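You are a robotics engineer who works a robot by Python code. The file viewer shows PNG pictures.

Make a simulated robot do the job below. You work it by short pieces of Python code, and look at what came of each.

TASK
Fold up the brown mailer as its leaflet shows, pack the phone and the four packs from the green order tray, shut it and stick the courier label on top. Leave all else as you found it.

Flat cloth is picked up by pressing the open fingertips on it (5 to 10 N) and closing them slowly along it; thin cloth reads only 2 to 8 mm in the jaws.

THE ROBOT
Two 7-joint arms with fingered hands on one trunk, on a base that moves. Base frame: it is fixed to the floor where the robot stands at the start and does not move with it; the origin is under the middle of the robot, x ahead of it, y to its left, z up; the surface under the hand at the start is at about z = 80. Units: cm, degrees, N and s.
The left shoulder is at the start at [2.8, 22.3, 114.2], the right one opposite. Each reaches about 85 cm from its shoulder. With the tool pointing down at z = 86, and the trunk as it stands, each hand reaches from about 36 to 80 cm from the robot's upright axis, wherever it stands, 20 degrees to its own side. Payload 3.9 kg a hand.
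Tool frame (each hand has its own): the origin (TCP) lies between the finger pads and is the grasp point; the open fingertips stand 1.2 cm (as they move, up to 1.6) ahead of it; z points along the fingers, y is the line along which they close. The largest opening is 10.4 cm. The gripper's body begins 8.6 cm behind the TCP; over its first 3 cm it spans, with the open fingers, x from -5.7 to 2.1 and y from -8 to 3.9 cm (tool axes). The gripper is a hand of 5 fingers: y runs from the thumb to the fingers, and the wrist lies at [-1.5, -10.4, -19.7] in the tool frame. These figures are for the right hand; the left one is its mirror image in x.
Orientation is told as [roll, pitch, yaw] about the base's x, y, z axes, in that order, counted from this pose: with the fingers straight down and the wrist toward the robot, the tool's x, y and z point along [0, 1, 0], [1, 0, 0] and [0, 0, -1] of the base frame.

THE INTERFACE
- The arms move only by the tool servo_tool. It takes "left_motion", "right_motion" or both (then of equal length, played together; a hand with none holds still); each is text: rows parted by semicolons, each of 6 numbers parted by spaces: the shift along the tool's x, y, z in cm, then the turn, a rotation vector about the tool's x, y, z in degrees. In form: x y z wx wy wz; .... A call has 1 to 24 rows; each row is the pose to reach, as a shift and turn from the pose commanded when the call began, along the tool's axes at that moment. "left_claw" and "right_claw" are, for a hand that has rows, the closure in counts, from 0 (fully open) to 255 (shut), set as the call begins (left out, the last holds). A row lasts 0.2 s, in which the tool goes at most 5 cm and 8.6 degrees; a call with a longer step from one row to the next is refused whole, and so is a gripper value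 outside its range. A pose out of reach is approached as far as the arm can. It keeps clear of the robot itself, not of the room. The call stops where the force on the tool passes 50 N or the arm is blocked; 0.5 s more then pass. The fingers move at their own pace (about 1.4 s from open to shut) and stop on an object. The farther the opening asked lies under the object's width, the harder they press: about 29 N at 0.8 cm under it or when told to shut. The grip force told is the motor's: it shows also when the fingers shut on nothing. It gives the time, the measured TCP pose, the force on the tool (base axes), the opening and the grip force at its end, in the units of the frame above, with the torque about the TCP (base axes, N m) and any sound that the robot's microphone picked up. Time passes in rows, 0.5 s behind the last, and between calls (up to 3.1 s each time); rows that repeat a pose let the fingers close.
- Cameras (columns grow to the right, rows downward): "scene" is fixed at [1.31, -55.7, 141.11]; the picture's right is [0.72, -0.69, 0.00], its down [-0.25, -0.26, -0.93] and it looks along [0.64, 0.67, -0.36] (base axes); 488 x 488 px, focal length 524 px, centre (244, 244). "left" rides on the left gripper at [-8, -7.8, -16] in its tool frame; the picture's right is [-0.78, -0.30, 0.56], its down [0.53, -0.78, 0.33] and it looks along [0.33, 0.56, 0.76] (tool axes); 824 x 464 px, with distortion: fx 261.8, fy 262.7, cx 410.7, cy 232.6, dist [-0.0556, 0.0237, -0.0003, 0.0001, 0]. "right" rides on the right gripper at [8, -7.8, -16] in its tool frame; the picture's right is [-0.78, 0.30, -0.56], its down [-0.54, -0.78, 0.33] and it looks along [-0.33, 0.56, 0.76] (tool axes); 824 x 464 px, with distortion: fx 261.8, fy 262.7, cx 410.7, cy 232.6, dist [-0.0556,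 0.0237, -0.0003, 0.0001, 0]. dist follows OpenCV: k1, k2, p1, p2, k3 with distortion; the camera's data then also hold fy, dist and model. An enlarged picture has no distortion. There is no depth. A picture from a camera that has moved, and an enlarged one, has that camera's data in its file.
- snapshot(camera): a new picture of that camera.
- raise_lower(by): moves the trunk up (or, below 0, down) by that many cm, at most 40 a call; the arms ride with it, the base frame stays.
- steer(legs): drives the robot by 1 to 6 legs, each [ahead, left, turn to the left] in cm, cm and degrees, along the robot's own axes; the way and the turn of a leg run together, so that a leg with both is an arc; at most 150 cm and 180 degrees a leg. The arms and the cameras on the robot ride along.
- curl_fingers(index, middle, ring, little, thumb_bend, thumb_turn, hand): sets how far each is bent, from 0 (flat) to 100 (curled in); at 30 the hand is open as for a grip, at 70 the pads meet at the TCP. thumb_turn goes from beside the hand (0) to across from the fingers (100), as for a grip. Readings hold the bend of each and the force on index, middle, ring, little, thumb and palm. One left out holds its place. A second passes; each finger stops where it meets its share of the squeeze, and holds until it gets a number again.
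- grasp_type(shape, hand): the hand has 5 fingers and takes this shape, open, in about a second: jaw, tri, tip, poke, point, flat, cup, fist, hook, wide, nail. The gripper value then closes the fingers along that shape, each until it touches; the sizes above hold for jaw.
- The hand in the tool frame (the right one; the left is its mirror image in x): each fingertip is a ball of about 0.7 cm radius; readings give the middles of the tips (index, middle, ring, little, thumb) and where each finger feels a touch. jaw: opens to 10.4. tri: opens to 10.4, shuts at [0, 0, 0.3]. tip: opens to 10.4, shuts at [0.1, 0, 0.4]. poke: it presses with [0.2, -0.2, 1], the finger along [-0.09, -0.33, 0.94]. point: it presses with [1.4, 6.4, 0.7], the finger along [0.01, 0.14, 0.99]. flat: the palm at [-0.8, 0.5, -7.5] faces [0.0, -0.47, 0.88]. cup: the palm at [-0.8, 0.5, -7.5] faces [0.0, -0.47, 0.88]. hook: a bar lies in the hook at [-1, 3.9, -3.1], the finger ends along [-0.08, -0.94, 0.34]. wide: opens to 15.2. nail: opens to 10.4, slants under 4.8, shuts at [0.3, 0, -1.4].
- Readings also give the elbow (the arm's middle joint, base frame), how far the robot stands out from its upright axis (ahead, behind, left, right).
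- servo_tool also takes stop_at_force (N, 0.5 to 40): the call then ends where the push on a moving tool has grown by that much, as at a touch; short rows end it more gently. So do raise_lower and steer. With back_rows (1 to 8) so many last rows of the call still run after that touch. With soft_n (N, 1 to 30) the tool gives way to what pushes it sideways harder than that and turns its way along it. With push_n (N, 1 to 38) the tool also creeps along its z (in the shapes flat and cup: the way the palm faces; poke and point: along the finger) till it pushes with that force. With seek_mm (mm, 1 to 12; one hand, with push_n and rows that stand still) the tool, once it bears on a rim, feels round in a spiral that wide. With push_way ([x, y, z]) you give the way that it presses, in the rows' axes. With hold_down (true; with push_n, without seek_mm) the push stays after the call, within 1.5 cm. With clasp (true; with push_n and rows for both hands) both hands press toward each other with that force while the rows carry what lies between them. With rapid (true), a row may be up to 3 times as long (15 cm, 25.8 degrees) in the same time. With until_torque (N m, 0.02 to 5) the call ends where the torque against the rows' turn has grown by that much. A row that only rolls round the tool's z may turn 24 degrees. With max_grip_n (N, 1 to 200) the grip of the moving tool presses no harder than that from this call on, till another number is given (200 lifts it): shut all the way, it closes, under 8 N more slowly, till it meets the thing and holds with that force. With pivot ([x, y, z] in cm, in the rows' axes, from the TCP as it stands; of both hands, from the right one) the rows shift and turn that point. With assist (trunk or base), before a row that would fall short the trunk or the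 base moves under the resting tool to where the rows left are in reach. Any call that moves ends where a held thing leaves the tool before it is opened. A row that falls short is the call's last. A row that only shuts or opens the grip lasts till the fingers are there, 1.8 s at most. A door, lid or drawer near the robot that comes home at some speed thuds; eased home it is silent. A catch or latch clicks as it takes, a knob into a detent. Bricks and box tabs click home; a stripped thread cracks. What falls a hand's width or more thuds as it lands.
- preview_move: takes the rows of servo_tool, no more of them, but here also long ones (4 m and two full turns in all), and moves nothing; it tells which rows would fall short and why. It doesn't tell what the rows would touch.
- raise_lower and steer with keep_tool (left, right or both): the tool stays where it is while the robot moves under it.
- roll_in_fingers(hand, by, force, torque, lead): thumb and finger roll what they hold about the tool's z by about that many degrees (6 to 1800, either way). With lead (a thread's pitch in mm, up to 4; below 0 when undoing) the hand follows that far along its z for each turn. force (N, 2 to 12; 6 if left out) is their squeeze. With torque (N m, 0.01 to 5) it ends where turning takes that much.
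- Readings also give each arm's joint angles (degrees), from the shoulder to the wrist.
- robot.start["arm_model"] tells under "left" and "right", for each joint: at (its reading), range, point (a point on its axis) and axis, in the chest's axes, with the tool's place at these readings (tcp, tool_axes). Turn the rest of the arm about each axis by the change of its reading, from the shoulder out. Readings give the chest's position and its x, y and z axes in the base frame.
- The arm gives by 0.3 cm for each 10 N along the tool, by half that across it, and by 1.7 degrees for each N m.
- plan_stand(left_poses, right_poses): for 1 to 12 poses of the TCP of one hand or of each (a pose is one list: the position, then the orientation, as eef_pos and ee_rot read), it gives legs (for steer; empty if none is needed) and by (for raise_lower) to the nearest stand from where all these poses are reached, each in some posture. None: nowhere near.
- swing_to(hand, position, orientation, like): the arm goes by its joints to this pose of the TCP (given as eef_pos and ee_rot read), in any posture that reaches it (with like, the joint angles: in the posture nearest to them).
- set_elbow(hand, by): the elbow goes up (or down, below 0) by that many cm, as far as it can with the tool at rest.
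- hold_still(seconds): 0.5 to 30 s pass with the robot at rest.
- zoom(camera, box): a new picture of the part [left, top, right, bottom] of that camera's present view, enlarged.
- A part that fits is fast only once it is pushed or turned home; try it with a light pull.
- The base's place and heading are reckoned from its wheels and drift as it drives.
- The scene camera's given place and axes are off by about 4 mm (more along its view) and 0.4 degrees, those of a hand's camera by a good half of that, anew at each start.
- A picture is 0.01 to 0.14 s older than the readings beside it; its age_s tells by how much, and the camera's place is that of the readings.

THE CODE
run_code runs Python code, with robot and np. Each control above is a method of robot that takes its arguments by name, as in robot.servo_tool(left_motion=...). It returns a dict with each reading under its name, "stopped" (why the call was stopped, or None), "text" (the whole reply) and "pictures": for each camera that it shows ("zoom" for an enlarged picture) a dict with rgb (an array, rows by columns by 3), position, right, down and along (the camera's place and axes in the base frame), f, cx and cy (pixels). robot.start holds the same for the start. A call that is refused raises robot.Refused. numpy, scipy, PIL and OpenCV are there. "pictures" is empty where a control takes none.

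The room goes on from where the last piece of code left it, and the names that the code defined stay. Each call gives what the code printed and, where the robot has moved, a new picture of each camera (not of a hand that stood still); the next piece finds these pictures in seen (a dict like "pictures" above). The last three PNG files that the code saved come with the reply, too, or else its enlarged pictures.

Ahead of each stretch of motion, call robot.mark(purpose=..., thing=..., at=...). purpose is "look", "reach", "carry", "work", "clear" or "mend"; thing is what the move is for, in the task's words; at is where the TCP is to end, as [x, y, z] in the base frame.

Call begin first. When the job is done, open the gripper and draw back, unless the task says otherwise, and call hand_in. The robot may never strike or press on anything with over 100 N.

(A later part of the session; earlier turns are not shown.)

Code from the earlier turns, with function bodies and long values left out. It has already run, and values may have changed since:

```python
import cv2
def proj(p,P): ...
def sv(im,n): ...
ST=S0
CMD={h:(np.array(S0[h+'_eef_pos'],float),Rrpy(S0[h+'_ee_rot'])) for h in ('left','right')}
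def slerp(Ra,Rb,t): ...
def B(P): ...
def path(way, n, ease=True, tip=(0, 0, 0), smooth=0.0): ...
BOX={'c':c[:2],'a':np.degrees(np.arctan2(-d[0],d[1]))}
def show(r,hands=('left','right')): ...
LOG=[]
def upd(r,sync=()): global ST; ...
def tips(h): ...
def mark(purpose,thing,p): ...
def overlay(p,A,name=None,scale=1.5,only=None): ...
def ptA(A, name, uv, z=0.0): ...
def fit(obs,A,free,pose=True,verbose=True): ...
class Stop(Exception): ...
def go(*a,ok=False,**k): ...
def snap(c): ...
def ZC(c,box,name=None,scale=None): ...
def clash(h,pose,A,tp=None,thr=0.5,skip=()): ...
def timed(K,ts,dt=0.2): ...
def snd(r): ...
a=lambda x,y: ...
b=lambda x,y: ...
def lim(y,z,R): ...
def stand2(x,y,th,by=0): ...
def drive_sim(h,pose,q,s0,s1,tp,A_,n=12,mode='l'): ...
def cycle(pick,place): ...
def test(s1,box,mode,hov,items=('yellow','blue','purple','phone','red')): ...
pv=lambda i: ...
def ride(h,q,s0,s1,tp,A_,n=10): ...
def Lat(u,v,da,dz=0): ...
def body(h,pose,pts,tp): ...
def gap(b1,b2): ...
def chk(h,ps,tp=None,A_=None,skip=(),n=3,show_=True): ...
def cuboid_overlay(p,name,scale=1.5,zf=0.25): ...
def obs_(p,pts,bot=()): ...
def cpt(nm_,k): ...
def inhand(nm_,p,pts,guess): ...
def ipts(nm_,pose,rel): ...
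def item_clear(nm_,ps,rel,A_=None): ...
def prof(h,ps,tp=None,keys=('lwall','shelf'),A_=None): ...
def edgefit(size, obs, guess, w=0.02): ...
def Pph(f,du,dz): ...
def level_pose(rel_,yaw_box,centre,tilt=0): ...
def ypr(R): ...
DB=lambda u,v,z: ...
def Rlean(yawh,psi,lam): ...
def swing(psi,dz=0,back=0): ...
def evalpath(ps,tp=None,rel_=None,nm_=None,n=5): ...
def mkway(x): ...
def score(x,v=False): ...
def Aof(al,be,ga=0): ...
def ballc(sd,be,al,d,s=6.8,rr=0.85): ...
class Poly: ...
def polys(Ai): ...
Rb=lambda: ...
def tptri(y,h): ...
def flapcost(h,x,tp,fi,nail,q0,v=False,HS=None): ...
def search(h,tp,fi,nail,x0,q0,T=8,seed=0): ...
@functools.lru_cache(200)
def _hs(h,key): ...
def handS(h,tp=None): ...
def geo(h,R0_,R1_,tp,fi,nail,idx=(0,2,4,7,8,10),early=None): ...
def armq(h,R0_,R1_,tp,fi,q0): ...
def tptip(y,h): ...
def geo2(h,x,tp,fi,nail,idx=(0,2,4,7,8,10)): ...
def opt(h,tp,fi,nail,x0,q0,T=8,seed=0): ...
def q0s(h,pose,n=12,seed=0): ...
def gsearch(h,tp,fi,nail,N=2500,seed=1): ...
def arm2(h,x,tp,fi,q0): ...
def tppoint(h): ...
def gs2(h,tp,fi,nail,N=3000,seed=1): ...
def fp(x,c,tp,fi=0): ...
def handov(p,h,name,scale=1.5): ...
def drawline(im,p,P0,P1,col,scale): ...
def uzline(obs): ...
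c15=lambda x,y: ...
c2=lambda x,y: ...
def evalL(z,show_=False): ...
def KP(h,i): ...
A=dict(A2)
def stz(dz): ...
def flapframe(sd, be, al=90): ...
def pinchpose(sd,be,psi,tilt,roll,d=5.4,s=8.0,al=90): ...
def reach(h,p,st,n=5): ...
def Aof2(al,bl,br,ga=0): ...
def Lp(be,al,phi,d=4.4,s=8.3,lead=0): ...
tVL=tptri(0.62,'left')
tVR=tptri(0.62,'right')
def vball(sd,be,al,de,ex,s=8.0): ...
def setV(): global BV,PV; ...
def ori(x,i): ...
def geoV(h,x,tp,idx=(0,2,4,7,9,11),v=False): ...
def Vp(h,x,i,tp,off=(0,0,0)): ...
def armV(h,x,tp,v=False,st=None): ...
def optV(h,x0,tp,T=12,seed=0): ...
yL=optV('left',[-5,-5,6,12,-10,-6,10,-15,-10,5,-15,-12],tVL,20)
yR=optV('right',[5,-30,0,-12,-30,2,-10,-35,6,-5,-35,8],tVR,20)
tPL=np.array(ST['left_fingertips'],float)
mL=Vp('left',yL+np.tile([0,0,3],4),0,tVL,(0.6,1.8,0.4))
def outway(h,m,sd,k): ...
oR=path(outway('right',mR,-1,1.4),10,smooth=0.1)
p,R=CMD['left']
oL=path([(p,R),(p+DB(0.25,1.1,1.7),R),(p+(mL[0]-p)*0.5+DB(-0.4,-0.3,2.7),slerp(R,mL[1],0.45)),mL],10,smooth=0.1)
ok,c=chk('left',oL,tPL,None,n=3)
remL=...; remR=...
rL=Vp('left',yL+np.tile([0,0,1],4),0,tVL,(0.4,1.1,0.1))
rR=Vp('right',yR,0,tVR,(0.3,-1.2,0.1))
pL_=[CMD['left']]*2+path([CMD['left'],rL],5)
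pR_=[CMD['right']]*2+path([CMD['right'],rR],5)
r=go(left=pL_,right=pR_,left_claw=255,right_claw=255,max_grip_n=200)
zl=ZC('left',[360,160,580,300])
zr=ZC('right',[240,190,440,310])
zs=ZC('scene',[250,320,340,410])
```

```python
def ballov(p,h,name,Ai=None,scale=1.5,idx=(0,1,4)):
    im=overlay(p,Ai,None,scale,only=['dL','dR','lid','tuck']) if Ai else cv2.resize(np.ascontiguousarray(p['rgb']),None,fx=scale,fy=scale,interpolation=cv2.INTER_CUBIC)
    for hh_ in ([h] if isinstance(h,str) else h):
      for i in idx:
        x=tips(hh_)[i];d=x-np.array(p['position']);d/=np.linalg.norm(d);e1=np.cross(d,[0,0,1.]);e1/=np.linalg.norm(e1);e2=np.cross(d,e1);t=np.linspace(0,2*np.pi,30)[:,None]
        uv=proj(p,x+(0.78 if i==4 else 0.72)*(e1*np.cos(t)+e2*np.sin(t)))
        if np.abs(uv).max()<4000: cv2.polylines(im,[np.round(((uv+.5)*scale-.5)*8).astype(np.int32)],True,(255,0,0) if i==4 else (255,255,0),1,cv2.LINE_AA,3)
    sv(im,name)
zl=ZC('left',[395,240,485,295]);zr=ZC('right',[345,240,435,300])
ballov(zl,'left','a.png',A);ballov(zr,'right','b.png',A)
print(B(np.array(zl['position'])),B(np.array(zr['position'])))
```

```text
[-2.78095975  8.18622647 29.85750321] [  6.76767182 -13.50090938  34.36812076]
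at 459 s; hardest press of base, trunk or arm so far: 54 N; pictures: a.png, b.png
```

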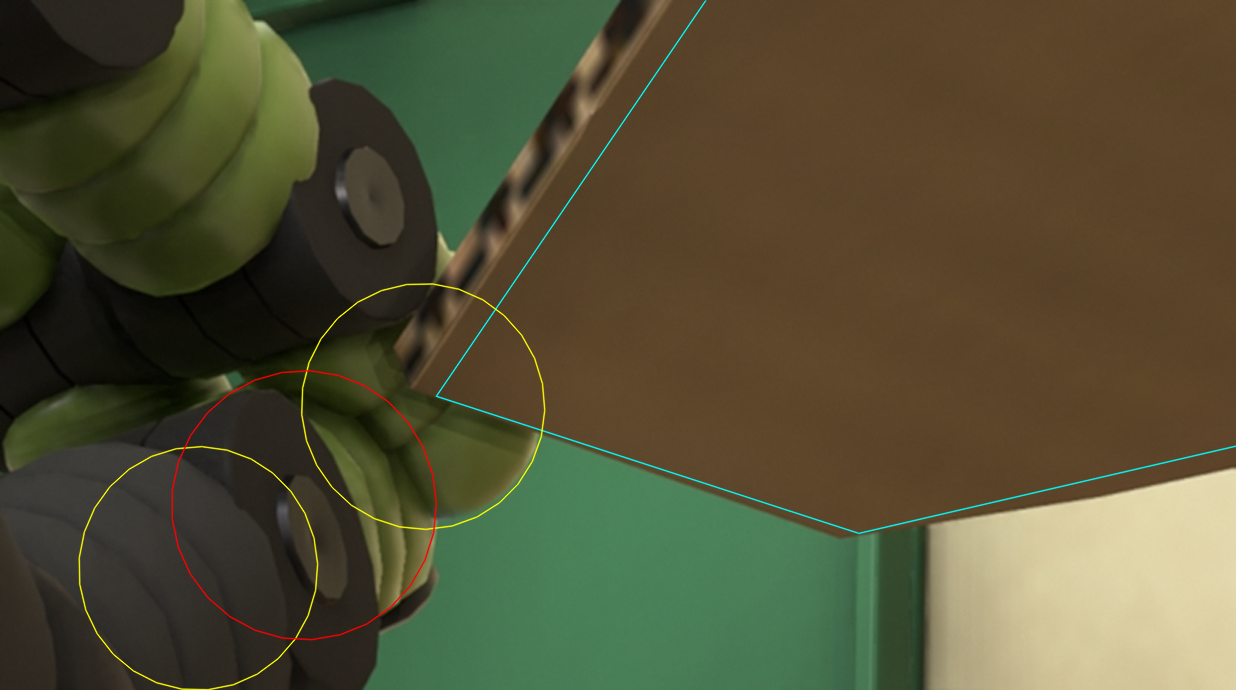

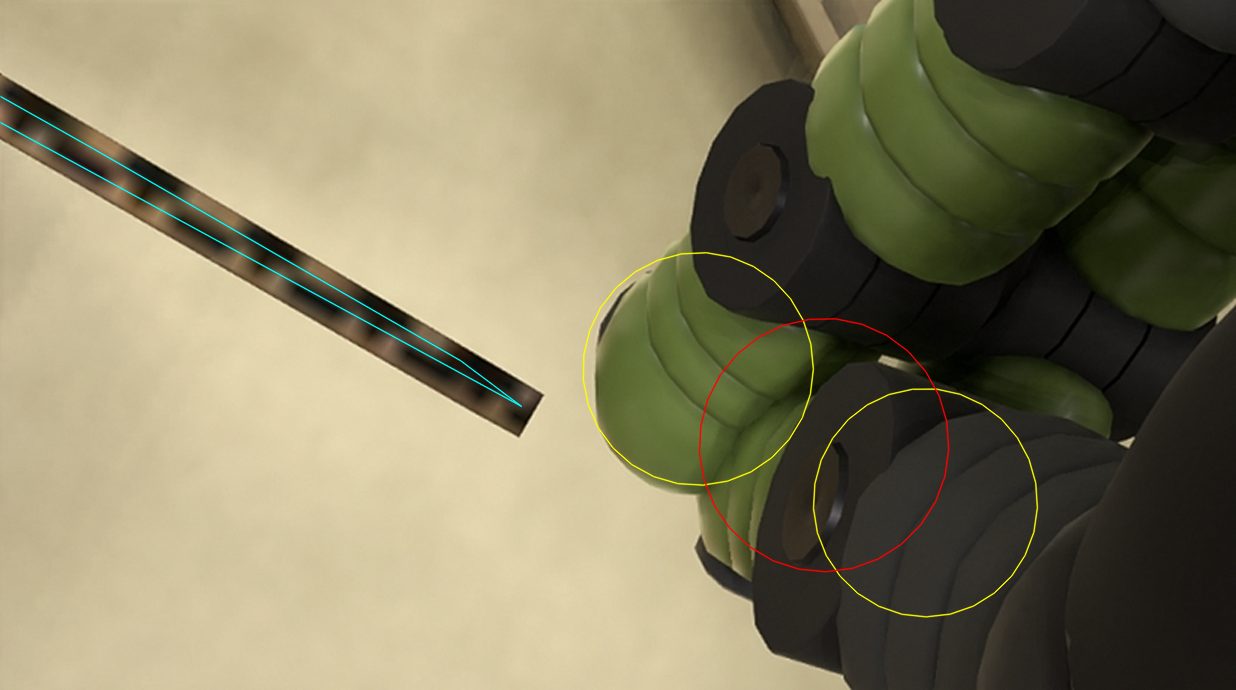

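```python
tVL=np.array([[-0.84,0.66,0.37],[0.88,0.55,0.3],[2.53,-0.53,-6.38],[3.65,-0.73,-6.93],[0,-0.62,0.15]]);tVR=tVL*[-1,1,1]
dL_=np.array([0.03,0.08,0]);dR_=np.array([-0.06,0,0])
def VK(h,i,off=(0,0,0)): return Vp(h,yL if h=='left' else yR,i,tVL if h=='left' else tVR,(dL_ if h=='left' else dR_)+off)
ts=[0,0.4,1.0,1.6,2.2]
fL=timed([CMD['left'],VK('left',0,(0.45,0.9,0)),VK('left',0,(0.15,0.08,0)),VK('left',1),VK('left',2)],ts)
fR=timed([CMD['right'],VK('right',0,(0.45,-0.9,0)),VK('right',0,(0.15,-0.08,0)),VK('right',1),VK('right',2)],ts)
fL+=[fL[-1]]*2;fR+=[fR[-1]]*2
print(np.array([B(p+R@tVL[0]) for p,R in fL]).round(2))
okL,cL=chk('left',fL,tVL,None,n=3);okR,cR=chk('right',fR,tVR,None,n=3);assert okL and okR and min(cL,cR)>1.5
mark('work','dust flaps of the mailer lid',fL[-1][0])
r=go(left=fL,right=fR,left_claw=232,right_claw=232,ok=True)
print(ST['left_fingertips'],ST['right_fingertips']);print(B(tips('left'))[[0,4]].round(2),B(tips('right'))[[0,4]].round(2),r.get('left_touch'),r.get('right_touch'))
print('mean F box',Rb().T@np.array(r.get('left_mean force',[0,0,0])),Rb().T@np.array(r.get('right_mean force',[0,0,0])))
An=Aof2(83,18,18)
zl=ZC('left',[360,130,640,330]);zr=ZC('right',[220,170,440,330])
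ballov(zl,'left','a.png',An);ballov(zr,'right','b.png',An);overlay(ZC('scene',[180,280,350,450]),An,'c.png',2)
```

```text
[[ 7.83 16.76 15.36]
 [ 7.85 16.68 15.3 ]
 [ 7.75 16.41 15.3 ]
 [ 7.65 16.13 15.3 ]
 [ 7.55 15.86 15.3 ]
 [ 6.9  15.81 15.28]
 [ 6.24 15.75 15.27]
 [ 5.59 15.7  15.25]
 [ 5.25 15.6  15.21]
 [ 4.92 15.5  15.17]
 [ 4.58 15.4  15.13]
 [ 4.58 15.4  15.13]
 [ 4.58 15.4  15.13]]
  chk left l [ 99  76 -56  93  94 -81 -11] e0.0 sw 67 el [ 47  33 100] shelf/palm 2.5 lwall/elbow 4.0 printer/index 11.2
  chk left m [ 99  76 -56  93  94 -81 -11] e0.0 sw 67 el [ 47  33 100] shelf/palm 2.5 lwall/elbow 4.0 printer/index 11.2
  chk right l [136  -2 -88  95 -70  89 -44] e0.0 sw -114 el [ 37 -42 118] bin/upper 10.9 btray/middle 12.1 btray/middleM 12.4
  chk right m [136  -2 -88  95 -70  89 -44] e0.0 sw -114 el [ 37 -42 118] bin/upper 10.9 btray/middle 12.1 btray/middleM 12.4
  [left off [-0.05  0.01  0.09] 0.3 deg]
  [right off [ 0.06  0.1  -0.01] 0.3 deg]
t 461.7 stopped=None
 L box[ 3.83 16.15 15.62] rot[3.7, -2.0, -49.3] F[1.7, 0.1, -0.3] T[-0.02, -0.04, 0.02] open 0.98 grip 0.0 ff[0.8, 0.0, 0.0, 0.1, 0.1, 0.0]
    q[103  77 -60  94  95 -80 -11] elbow[46.31, 32.33, 100.52]
 R box[  3.92 -16.06  15.64] rot[8.6, 27.5, -55.5] F[0.6, -1.1, 0.3] T[0.0, 0.0, -0.01] open 0.98 grip 0.0 ff[0.6, 0.1, 0.0, 0.1, 0.0, 0.0]
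    q[137  -2 -88  95 -69  89 -44] elbow[36.52, -42.22, 117.66]
 extra {'left_mean force': [0.64, -0.43, -0.03], 'left_touch': [[-0.84, 0.51, 0.37], None, None, None, None], 'right_mean force': [0.23, -0.28, -0.32], 'right_touch': [[0.71, 0.75, 0.64], None, None, None, None], "left joints allow a turn about the tool's z of": [70.0, -170.0], "right joints allow a turn about the tool's z of": [280.0, -120.0], 'hardest press of base, trunk or arm so far': '54 N', 'stops so far': 1}
[[-0.9, 1.11, 0.4], [0.89, 1.13, 0.39], [2.55, -0.82, -5.55], [3.59, -0.8, -6.25], [0.0, -1.32, 0.36]] [[0.79, 1.22, 0.47], [-0.94, 1.21, 0.45], [-2.52, -0.73, -5.42], [-3.58, -0.83, -6.21], [0.02, -1.26, 0.29]]
[[ 4.99 15.33 15.2 ]
 [ 2.52 16.12 15.21]] [[  4.89 -15.27  14.77]
 [  2.67 -15.92  15.97]] [[-0.84, 0.51, 0.37], None, None, None, None] [[0.71, 0.75, 0.64], None, None, None, None]
mean F box [ 0.73341607  0.23790936 -0.03      ] [ 0.36226453  0.00802563 -0.32      ]
at 462 s; hardest press of base, trunk or arm so far: 54 N; pictures: scene, right, left, a.png, b.png, c.png
```

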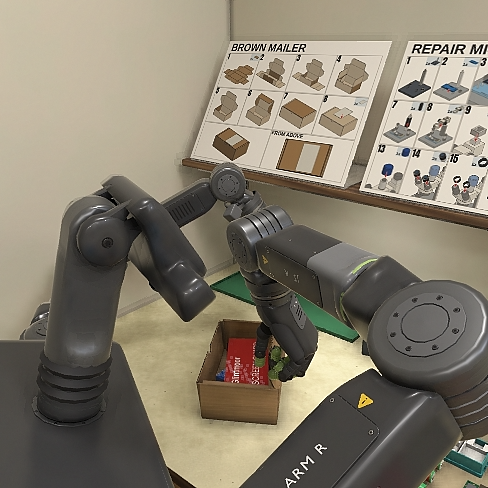

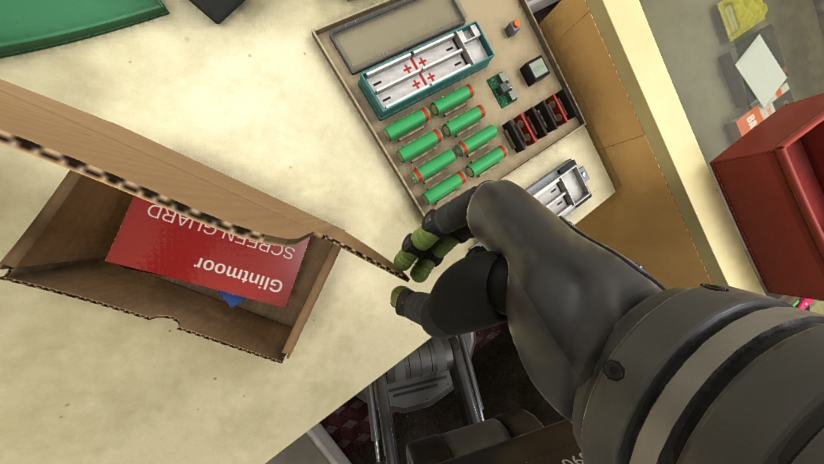

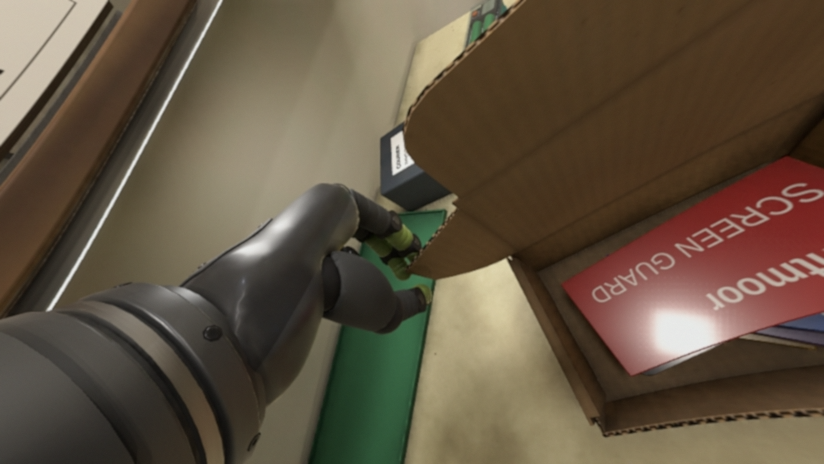

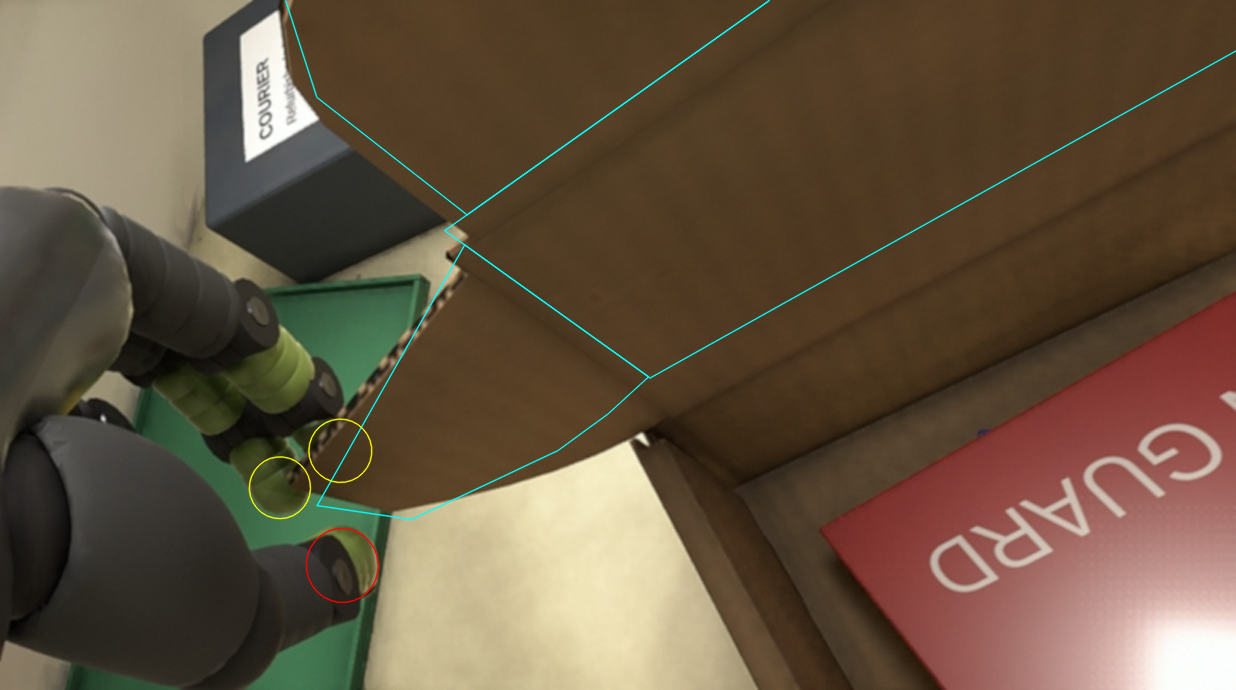

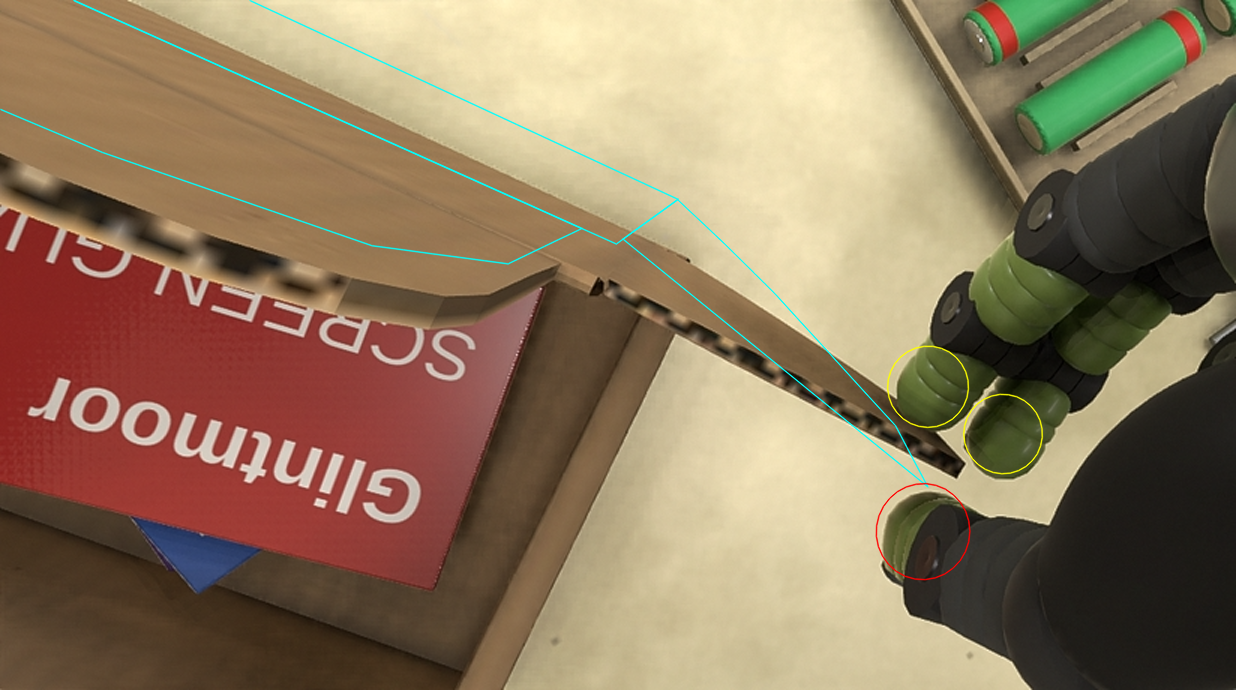

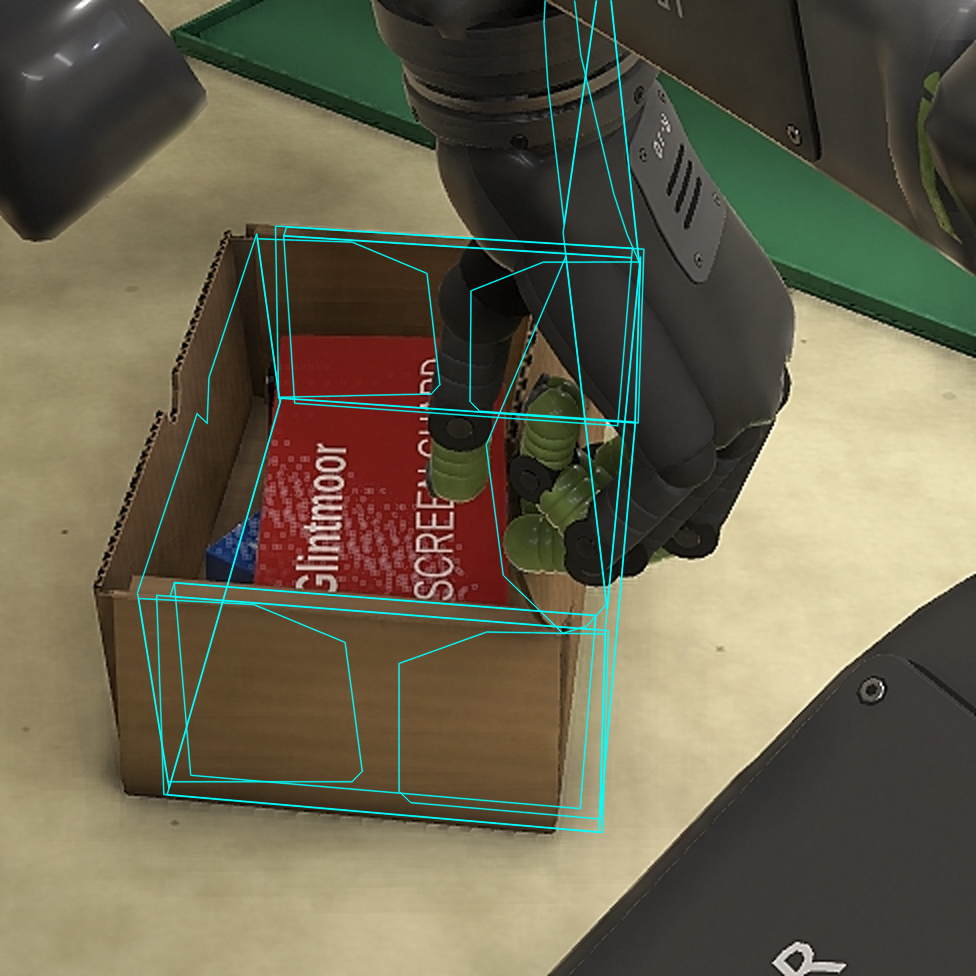

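```python
zl=ZC('left',[380,0,824,464]);zr=ZC('right',[0,80,440,380]);zs=ZC('scene',[185,300,315,430])
for p,n,s in ((zl,'a.png',1.5),(zr,'b.png',1.5),(zs,'c.png',2)): sv(cv2.resize(np.ascontiguousarray(p['rgb']),None,fx=s,fy=s,interpolation=cv2.INTER_CUBIC),n)
```

```text
at 462 s; hardest press of base, trunk or arm so far: 54 N; pictures: a.png, b.png, c.png
```

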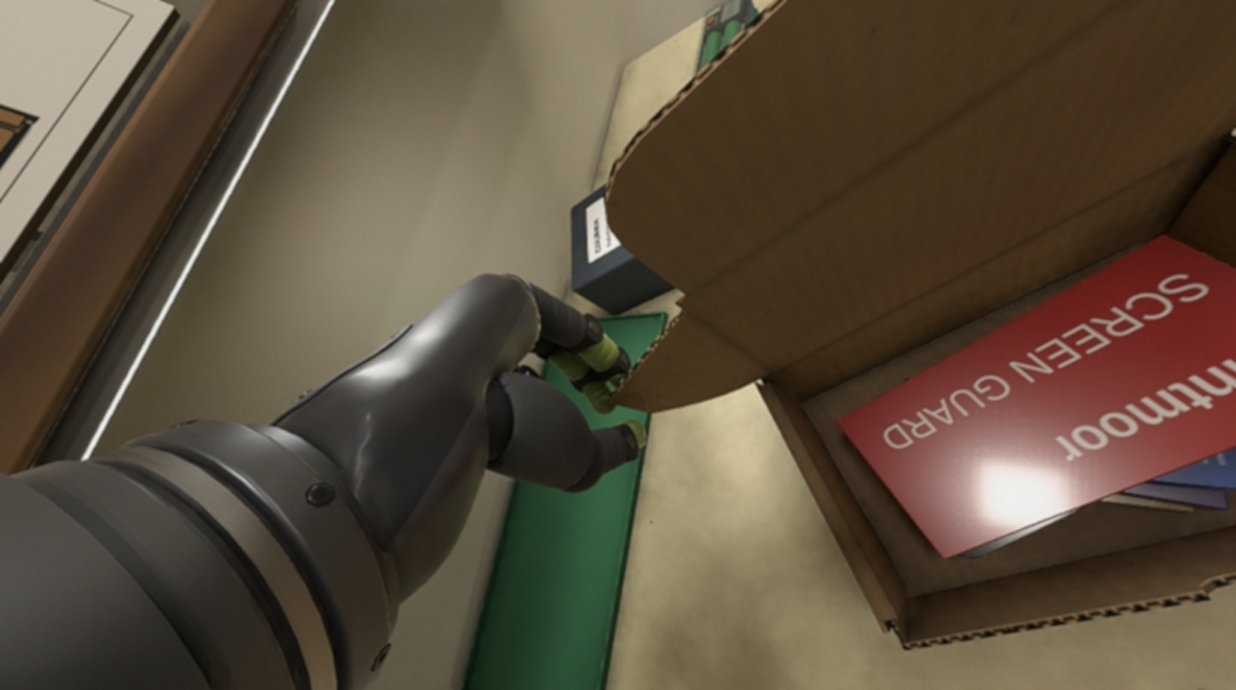

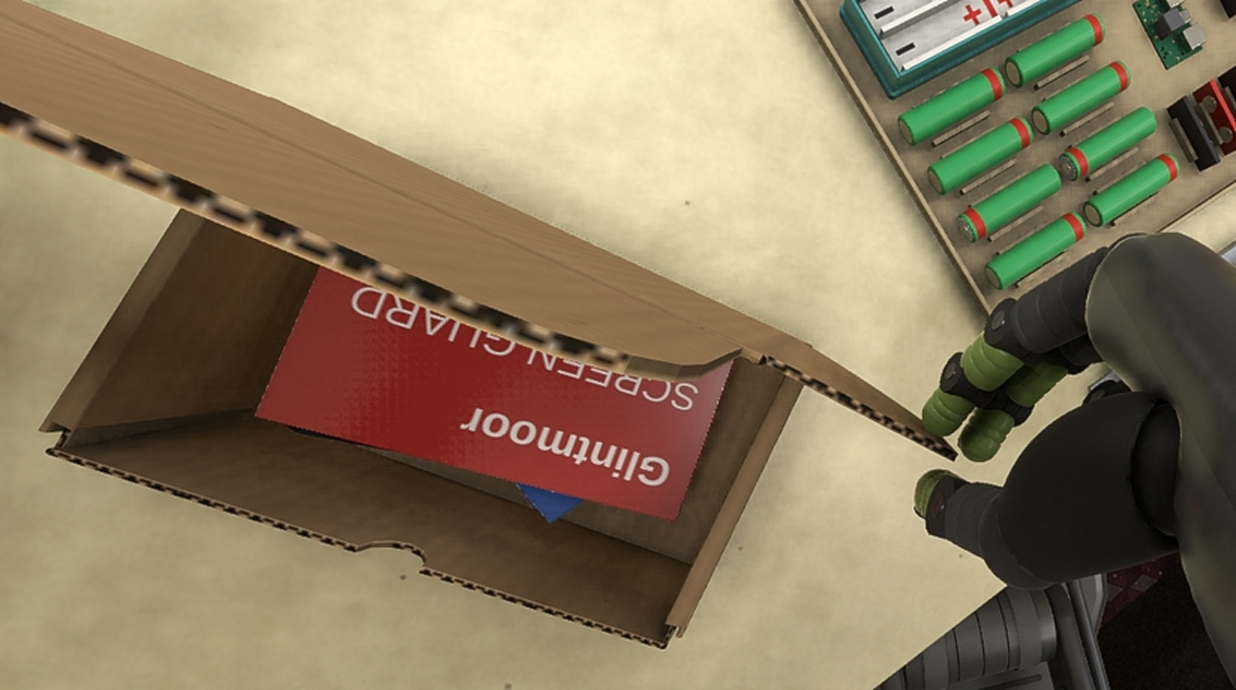

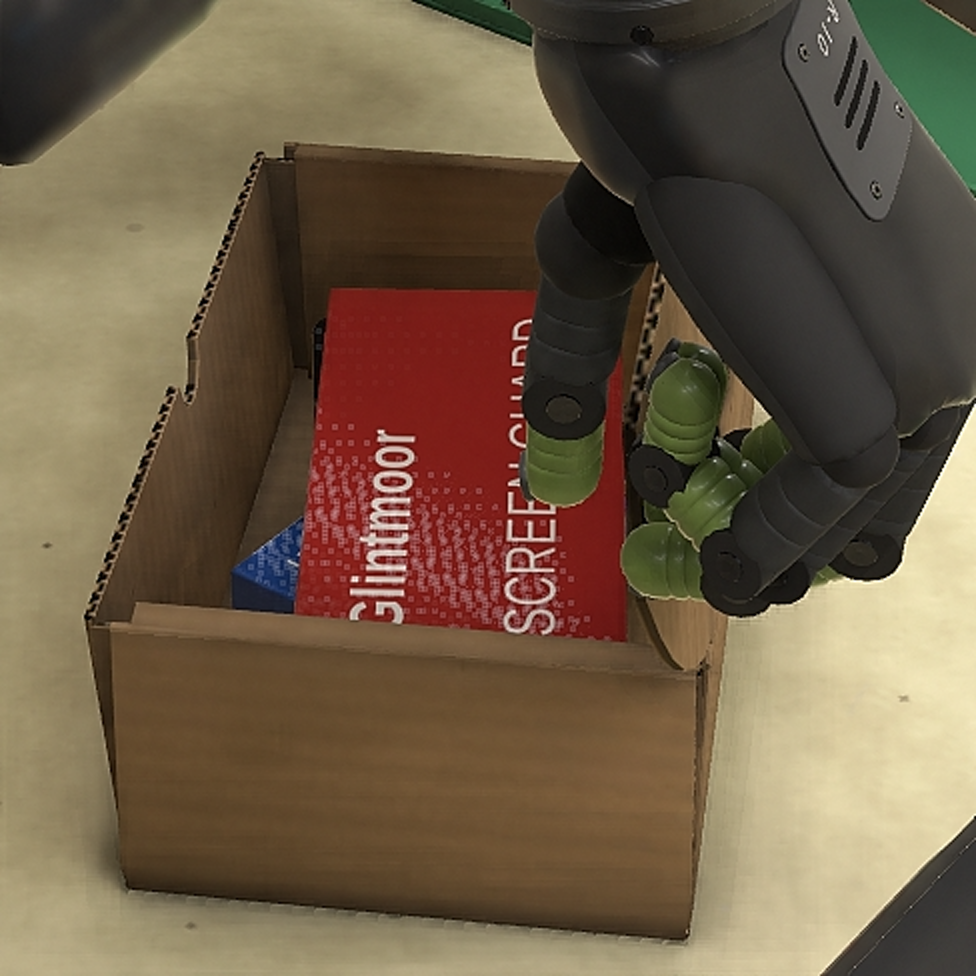

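```python
obs=[(zl,'F',(-13.45,10.5),a(905,642)),(zl,'F',(-13.45,1.07),a(1205,593)),(zl,'SL',(6.55,17.95),a(759,383)),(zl,'SL',(-6.55,17.95),a(887,626)),
(zl,'dL',(23,15.85),a(613,402)),(zl,'dL',(18.95,15.85),a(651,413)),(zl,'dL',(25.15,9.72),a(683,314)),(zl,'lid',(25.9,9.72),a(679,304)),
(zr,'F',(-13.45,-10.5),a(665,643)),(zr,'F',(-13.45,10.5),a(49,451)),(zr,'F',(-13.45,1.07),a(358,546)),(zr,'F',(-13.45,-1.07),a(422,568)),(zr,'SR',(-6.55,-17.95),a(679,635)),(zr,'SL',(-6.55,17.95),a(44,429)),
(zr,'dR',(25.15,-9.72),a(768,362)),(zr,'lid',(25.9,-9.72),a(761,363)),(zr,'dR',(23,-15.85),a(952,460)),(zr,'tuck',(32.3,-7.1),a(620,370)),(zr,'tuck',(31.7,-8.6),a(680,376)),
(zs,'SR',(-6.55,-10.8),b(128,884)),(zs,'SR',(6.55,-10.8),b(688,933)),(zs,'SR',(-6.55,-17.95),b(110,626)),(zs,'SR',(6.55,-17.95),b(697,674)),(zs,'F',(-13.45,10.5),b(264,155)),(zs,'F',(-13.45,-10.5),b(92,617))]
BOXp2=dict(BOX)
A3=fit(obs,A,['F','B','lid','tuck','dR','dL'])
overlay(zl,A3,'a.png',1.5);overlay(zr,A3,'b.png',1.5);overlay(zs,A3,'c.png',2)
print(B(tips('left'))[[0,1,4]].round(2),B(tips('right'))[[0,1,4]].round(2))
for l in LOG:
    for h in ('left','right'):
        if h+'_opening' in l and 0<l[h+'_opening']<2.5 and l[h+'_grip_force']<1: print(l['t'],h,l[h+'_shape'],l[h+'_opening'],l[h+'_bend'])
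```

```text
box at [  7.69 -10.25] turn -57.7 {'F': np.float64(84.1), 'B': np.float64(77.8), 'lid': np.float64(23.0), 'tuck': np.float64(-8.4), 'dR': np.float64(8.9), 'dL': np.float64(10.3)} res [0.06 0.37 0.4  0.1  0.27 0.53 0.46 0.23 0.11 0.43 0.15 0.1  0.05 0.24
 0.03 0.12 0.07 1.95 0.6  0.33 0.09 0.19 0.15 0.28 0.29]
[[ 6.15 15.44 15.2 ]
 [ 6.07 17.22 15.33]
 [ 3.67 16.2  15.21]] [[  6.38 -15.17  14.77]
 [  6.17 -16.87  14.56]
 [  4.17 -15.84  15.97]]
5.5 left jaw 0.35 [69.0, 69.0, 68.0, 68.0, 69.0, 100.0]
8.0 left jaw 0.35 [69.0, 69.0, 68.0, 68.0, 69.0, 100.0]
10.7 left jaw 0.35 [69.0, 69.0, 68.0, 68.0, 69.0, 100.0]
12.1 left jaw 0.53 [69.0, 69.0, 68.0, 68.0, 68.0, 100.0]
13.8 left jaw 0.52 [69.0, 69.0, 68.0, 68.0, 68.0, 100.0]
15.9 left jaw 0.6 [69.0, 69.0, 68.0, 68.0, 68.0, 100.0]
17.0 left jaw 0.61 [69.0, 69.0, 68.0, 68.0, 67.0, 100.0]
19.5 left jaw 0.57 [69.0, 69.0, 68.0, 68.0, 68.0, 100.0]
20.2 left jaw 0.57 [69.0, 69.0, 68.0, 68.0, 68.0, 100.0]
461.7 left tri 0.98 [67.0, 66.0, 95.0, 96.0, 66.0, 100.0]
461.7 right tri 0.98 [66.0, 66.0, 95.0, 96.0, 66.0, 100.0]
at 462 s; hardest press of base, trunk or arm so far: 54 N; pictures: a.png, b.png, c.png
```

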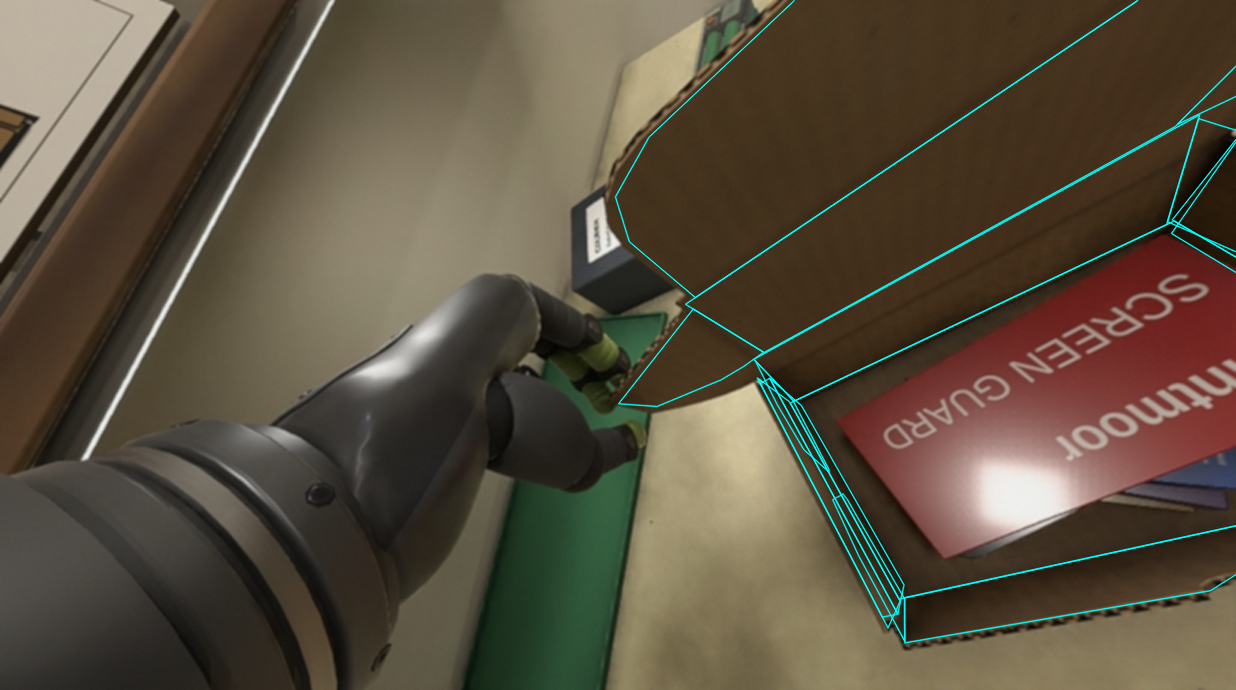

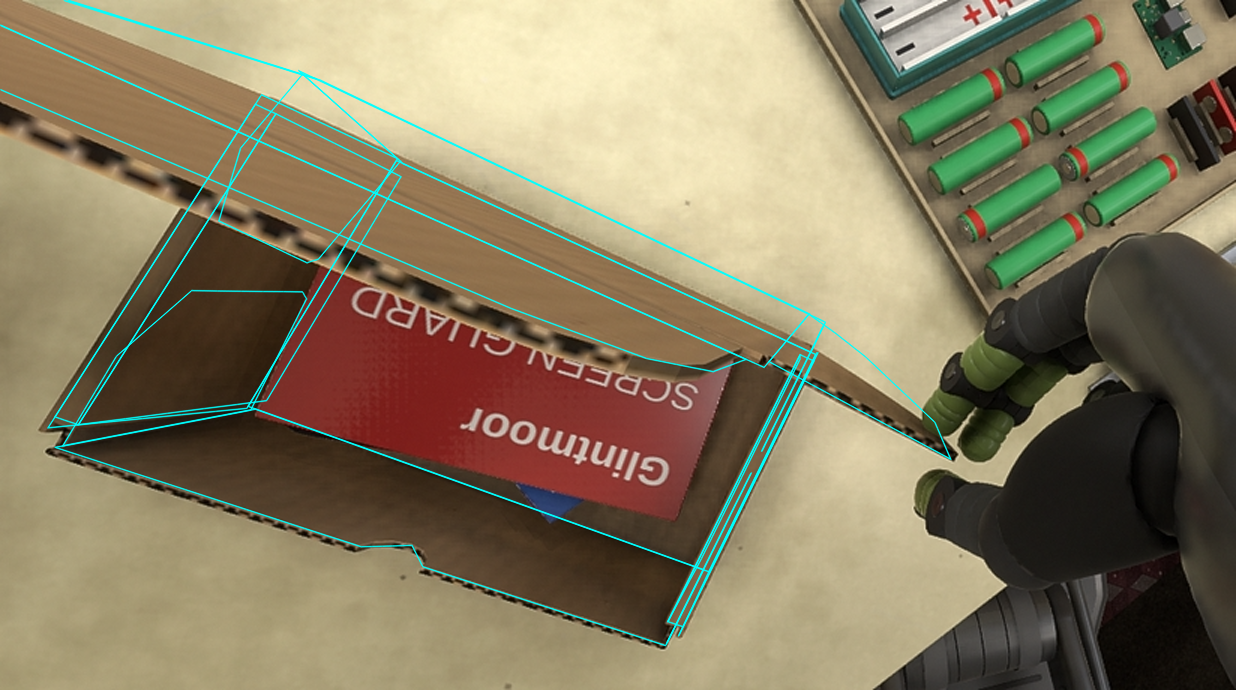

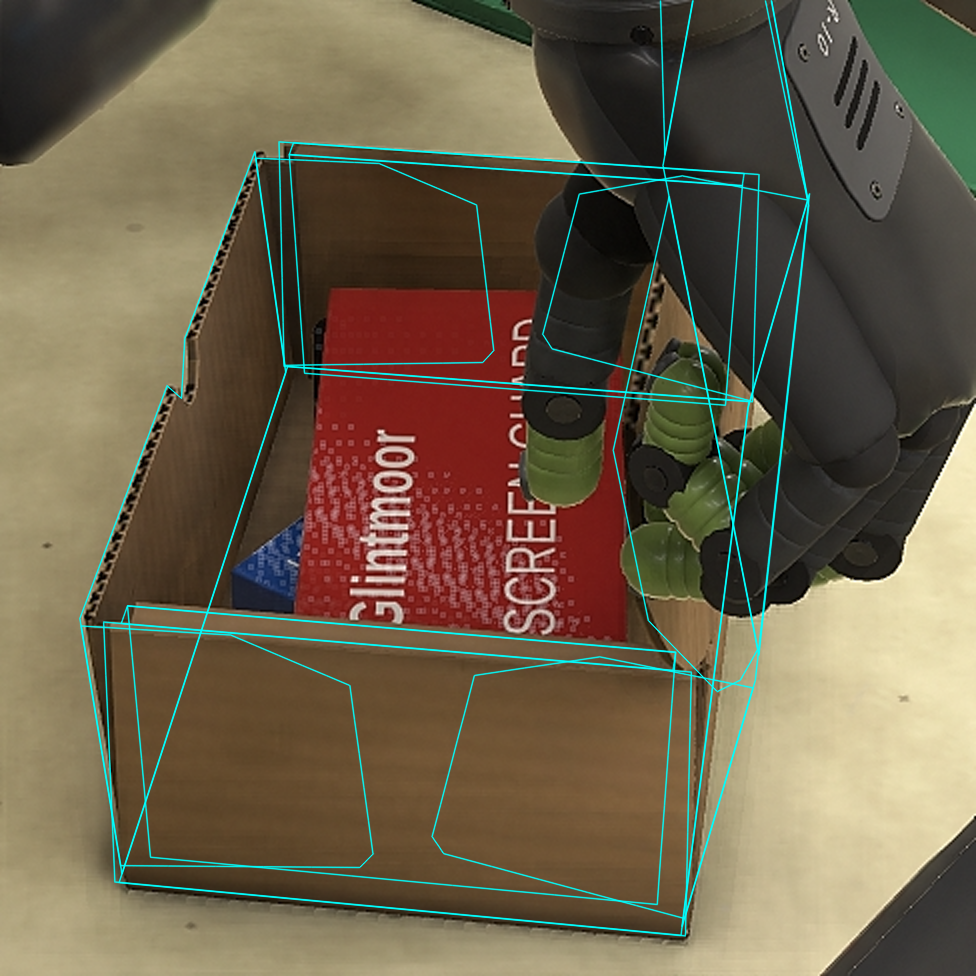

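```python
obs2=[o for o in obs if o[1]!='tuck']
A3=fit(obs2,{**A,'B':89.5},['F','lid','dR','dL'])
overlay(zl,A3,'a.png',1.5);overlay(zr,A3,'b.png',1.5)
print(B(tips('left'))[[0,1,4]].round(2),B(tips('right'))[[0,1,4]].round(2))
for sd,nm in((1,'dL'),(-1,'dR')): print(nm,ptA(A3,nm,(13.55+8,sd*15.85)).round(2))
```

```text
box at [  7.79 -10.21] turn -57.3 {'F': np.float64(84.0), 'lid': np.float64(4.7), 'dR': np.float64(6.4), 'dL': np.float64(5.7)} res [0.17 0.24 0.36 0.2  0.2  0.07 0.22 0.03 0.01 0.26 0.08 0.15 0.13 0.07
 0.18 0.08 0.04 0.23 0.06 0.14 0.14 0.34 0.2 ]
[[ 6.23 15.29 15.2 ]
 [ 6.16 17.08 15.33]
 [ 3.76 16.07 15.21]] [[  6.25 -15.31  14.77]
 [  6.03 -17.01  14.56]
 [  4.04 -15.97  15.97]]
dL [ 5.31 15.82 15.23]
dR [  5.24 -15.81  15.23]
at 462 s; hardest press of base, trunk or arm so far: 54 N; pictures: a.png, b.png
```

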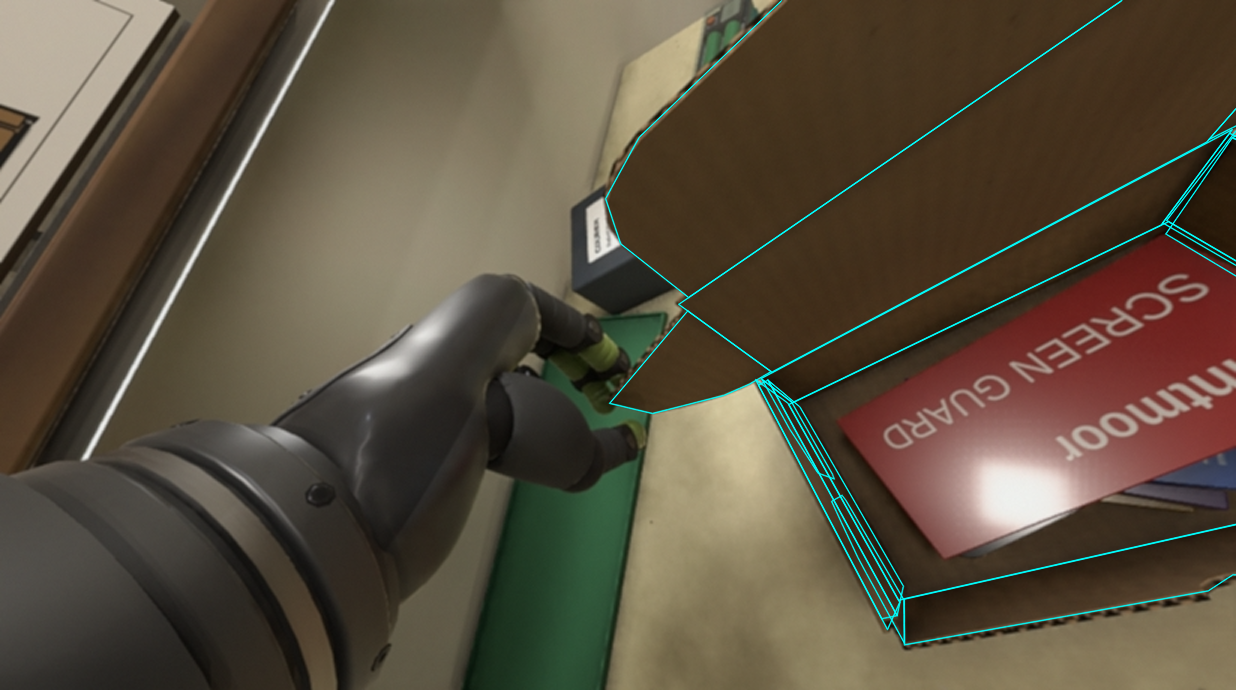

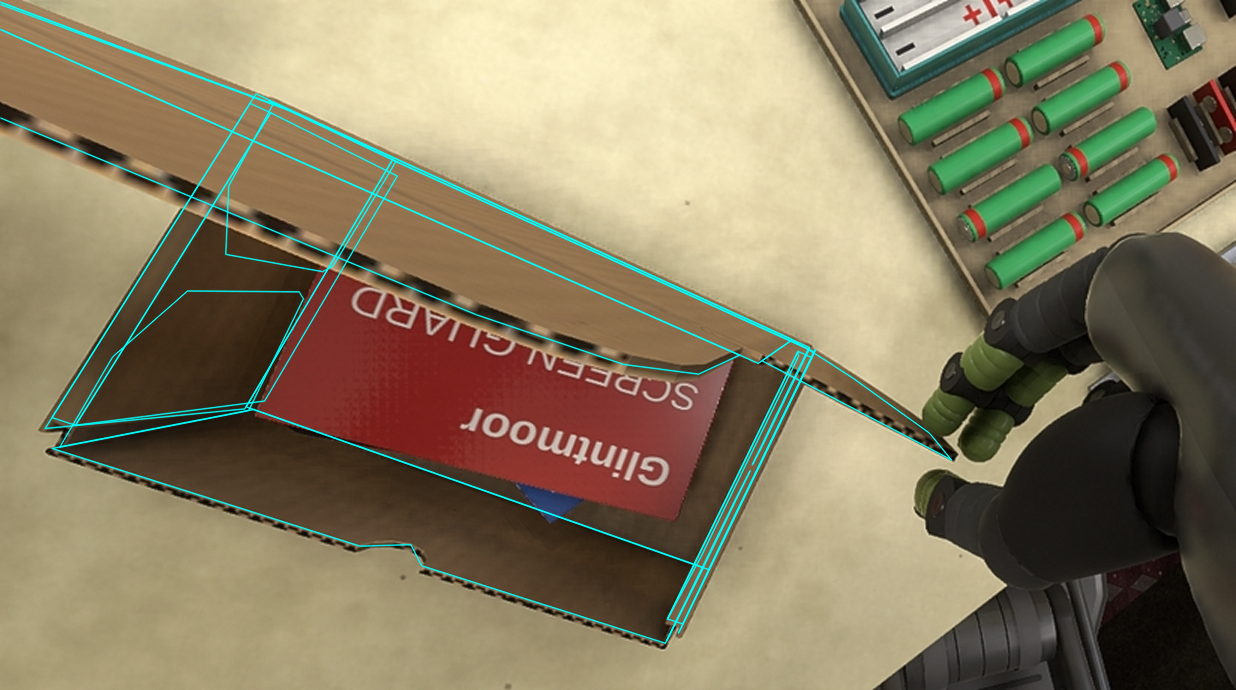

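```python
A=dict(A3);print(ypr(CMD['left'][1]),ypr(CMD['right'][1]))
tVL=np.array([[-0.87,0.8,0.4],[0.89,0.8,0.38],[2.55,-0.82,-5.55],[3.59,-0.8,-6.25],[0,-0.85,0.33]]);tVR=tVL*[-1,1,1];tVR[0,0]=0.8
VS=[(6,85.5,0.48,0),(14,85,0.7,0.5),(25,86,0.75,0.55),(35,87,0.82,0.45),(48,88,0.9,0.4),(62,89,1.0,0.35),(79,90,1.2,0.35),(94,90,1.4,0.35),(94,78,1.4,0.35),(94,66,1.4,0.35),(93,55,1.4,0.35),(92,45,1.4,0.3)]
def vball(sd,be,al,de,ex,s=None):
    s=s or (8.0 if sd>0 else 7.6)
    Ai=Aof2(al,be,be);nm='dL' if sd>0 else 'dR';uv=(13.55+s,sd*(15.85-de));P=ptA(Ai,nm,uv,0);n=ptA(Ai,nm,uv,1)-P
    return P-n*0.9-[0,sd*ex,0],n
setV()
def ori(x,i): return [np.interp(i,[0,1,4,7,11],[x[k],x[k],x[3+k],x[6+k],x[9+k]]) for k in range(3)]
yL=np.array([-13,3,9, 12,-3,0, 21,-11,-9, 11,-18,-12.]);yR=np.array([11,-25,8, -12,-30,5, -19,-34,6, -19,-38,4.])
dL_=np.zeros(3);dR_=np.zeros(3)
for h,y,tp in (('left',yL,tVL),('right',yR,tVR)):
    geoV(h,y,tp,idx=range(12),v=True);K=[VK(h,i) for i in range(12)]
    print(np.array([np.r_[B(p+R@tp[0]),B(p+R@tp[4])] for p,R in K[:5]]).round(2))
    chk(h,path([CMD[h],K[0]],4)+K[1:],tp,None,n=4)
```

```text
[2.9 1.7 3.5] [ -7.6 -27.7   7.5]
   theta [47, 55, 57, 59, 64, 75, 90, 103, 106, 109, 111, 113] nail 0.67 dL/thumb 0.9 dL/indexP 0.9 dL/index 1.0 lid/indexP 1.1 SL/index 1.7
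[[ 6.19 15.43 15.3   4.77 16.64 15.42]
 [ 5.38 14.71 15.23  3.96 15.92 15.35]
 [ 4.5  14.43 15.18  2.92 15.42 15.31]
 [ 3.79 14.14 15.17  2.09 14.89 15.31]
 [ 2.95 13.49 15.18  1.16 14.   15.34]]
  chk left l [ 99  83 -64  98 105 -93   0] e0.0 sw 74 el [ 43  35 100] lwall/elbow 1.6 shelf/palm 3.9 shelf/wrist 6.5 printer/middleM 12.9
  chk left m [ 99  83 -64  98 105 -93   0] e0.0 sw 74 el [ 43  35 100] lwall/elbow 1.6 shelf/palm 3.9 shelf/wrist 6.5 printer/middleM 12.9
   theta [48, 56, 60, 63, 68, 80, 96, 109, 109, 109, 109, 108] nail 0.71 dR/thumb 0.8 lid/thumbB 0.8 dR/thumbM 0.9 dR/indexP 0.9 lid/indexP 1.0
[[  6.22 -15.43  14.9    4.95 -16.59  15.54]
 [  5.41 -14.71  14.83   4.14 -15.87  15.47]
 [  4.53 -14.43  14.78   3.14 -15.4   15.48]
 [  3.81 -14.14  14.77   2.33 -14.91  15.52]
 [  2.96 -13.49  14.78   1.42 -14.05  15.59]]
  chk right l [131 -16 -91  85 -66  81 -31] e0.0 sw -114 el [ 40 -35 114] bin/upper 11.4 btray/middleM 12.5 btray/middleP 13.3 holder/middleM 14.6
  chk right m [131 -16 -91  85 -66  81 -30] e0.0 sw -114 el [ 40 -35 114] bin/upper 11.4 btray/middleM 12.5 btray/middleP 13.3 holder/middleM 14.6
at 462 s; hardest press of base, trunk or arm so far: 54 N; pictures: scene
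```

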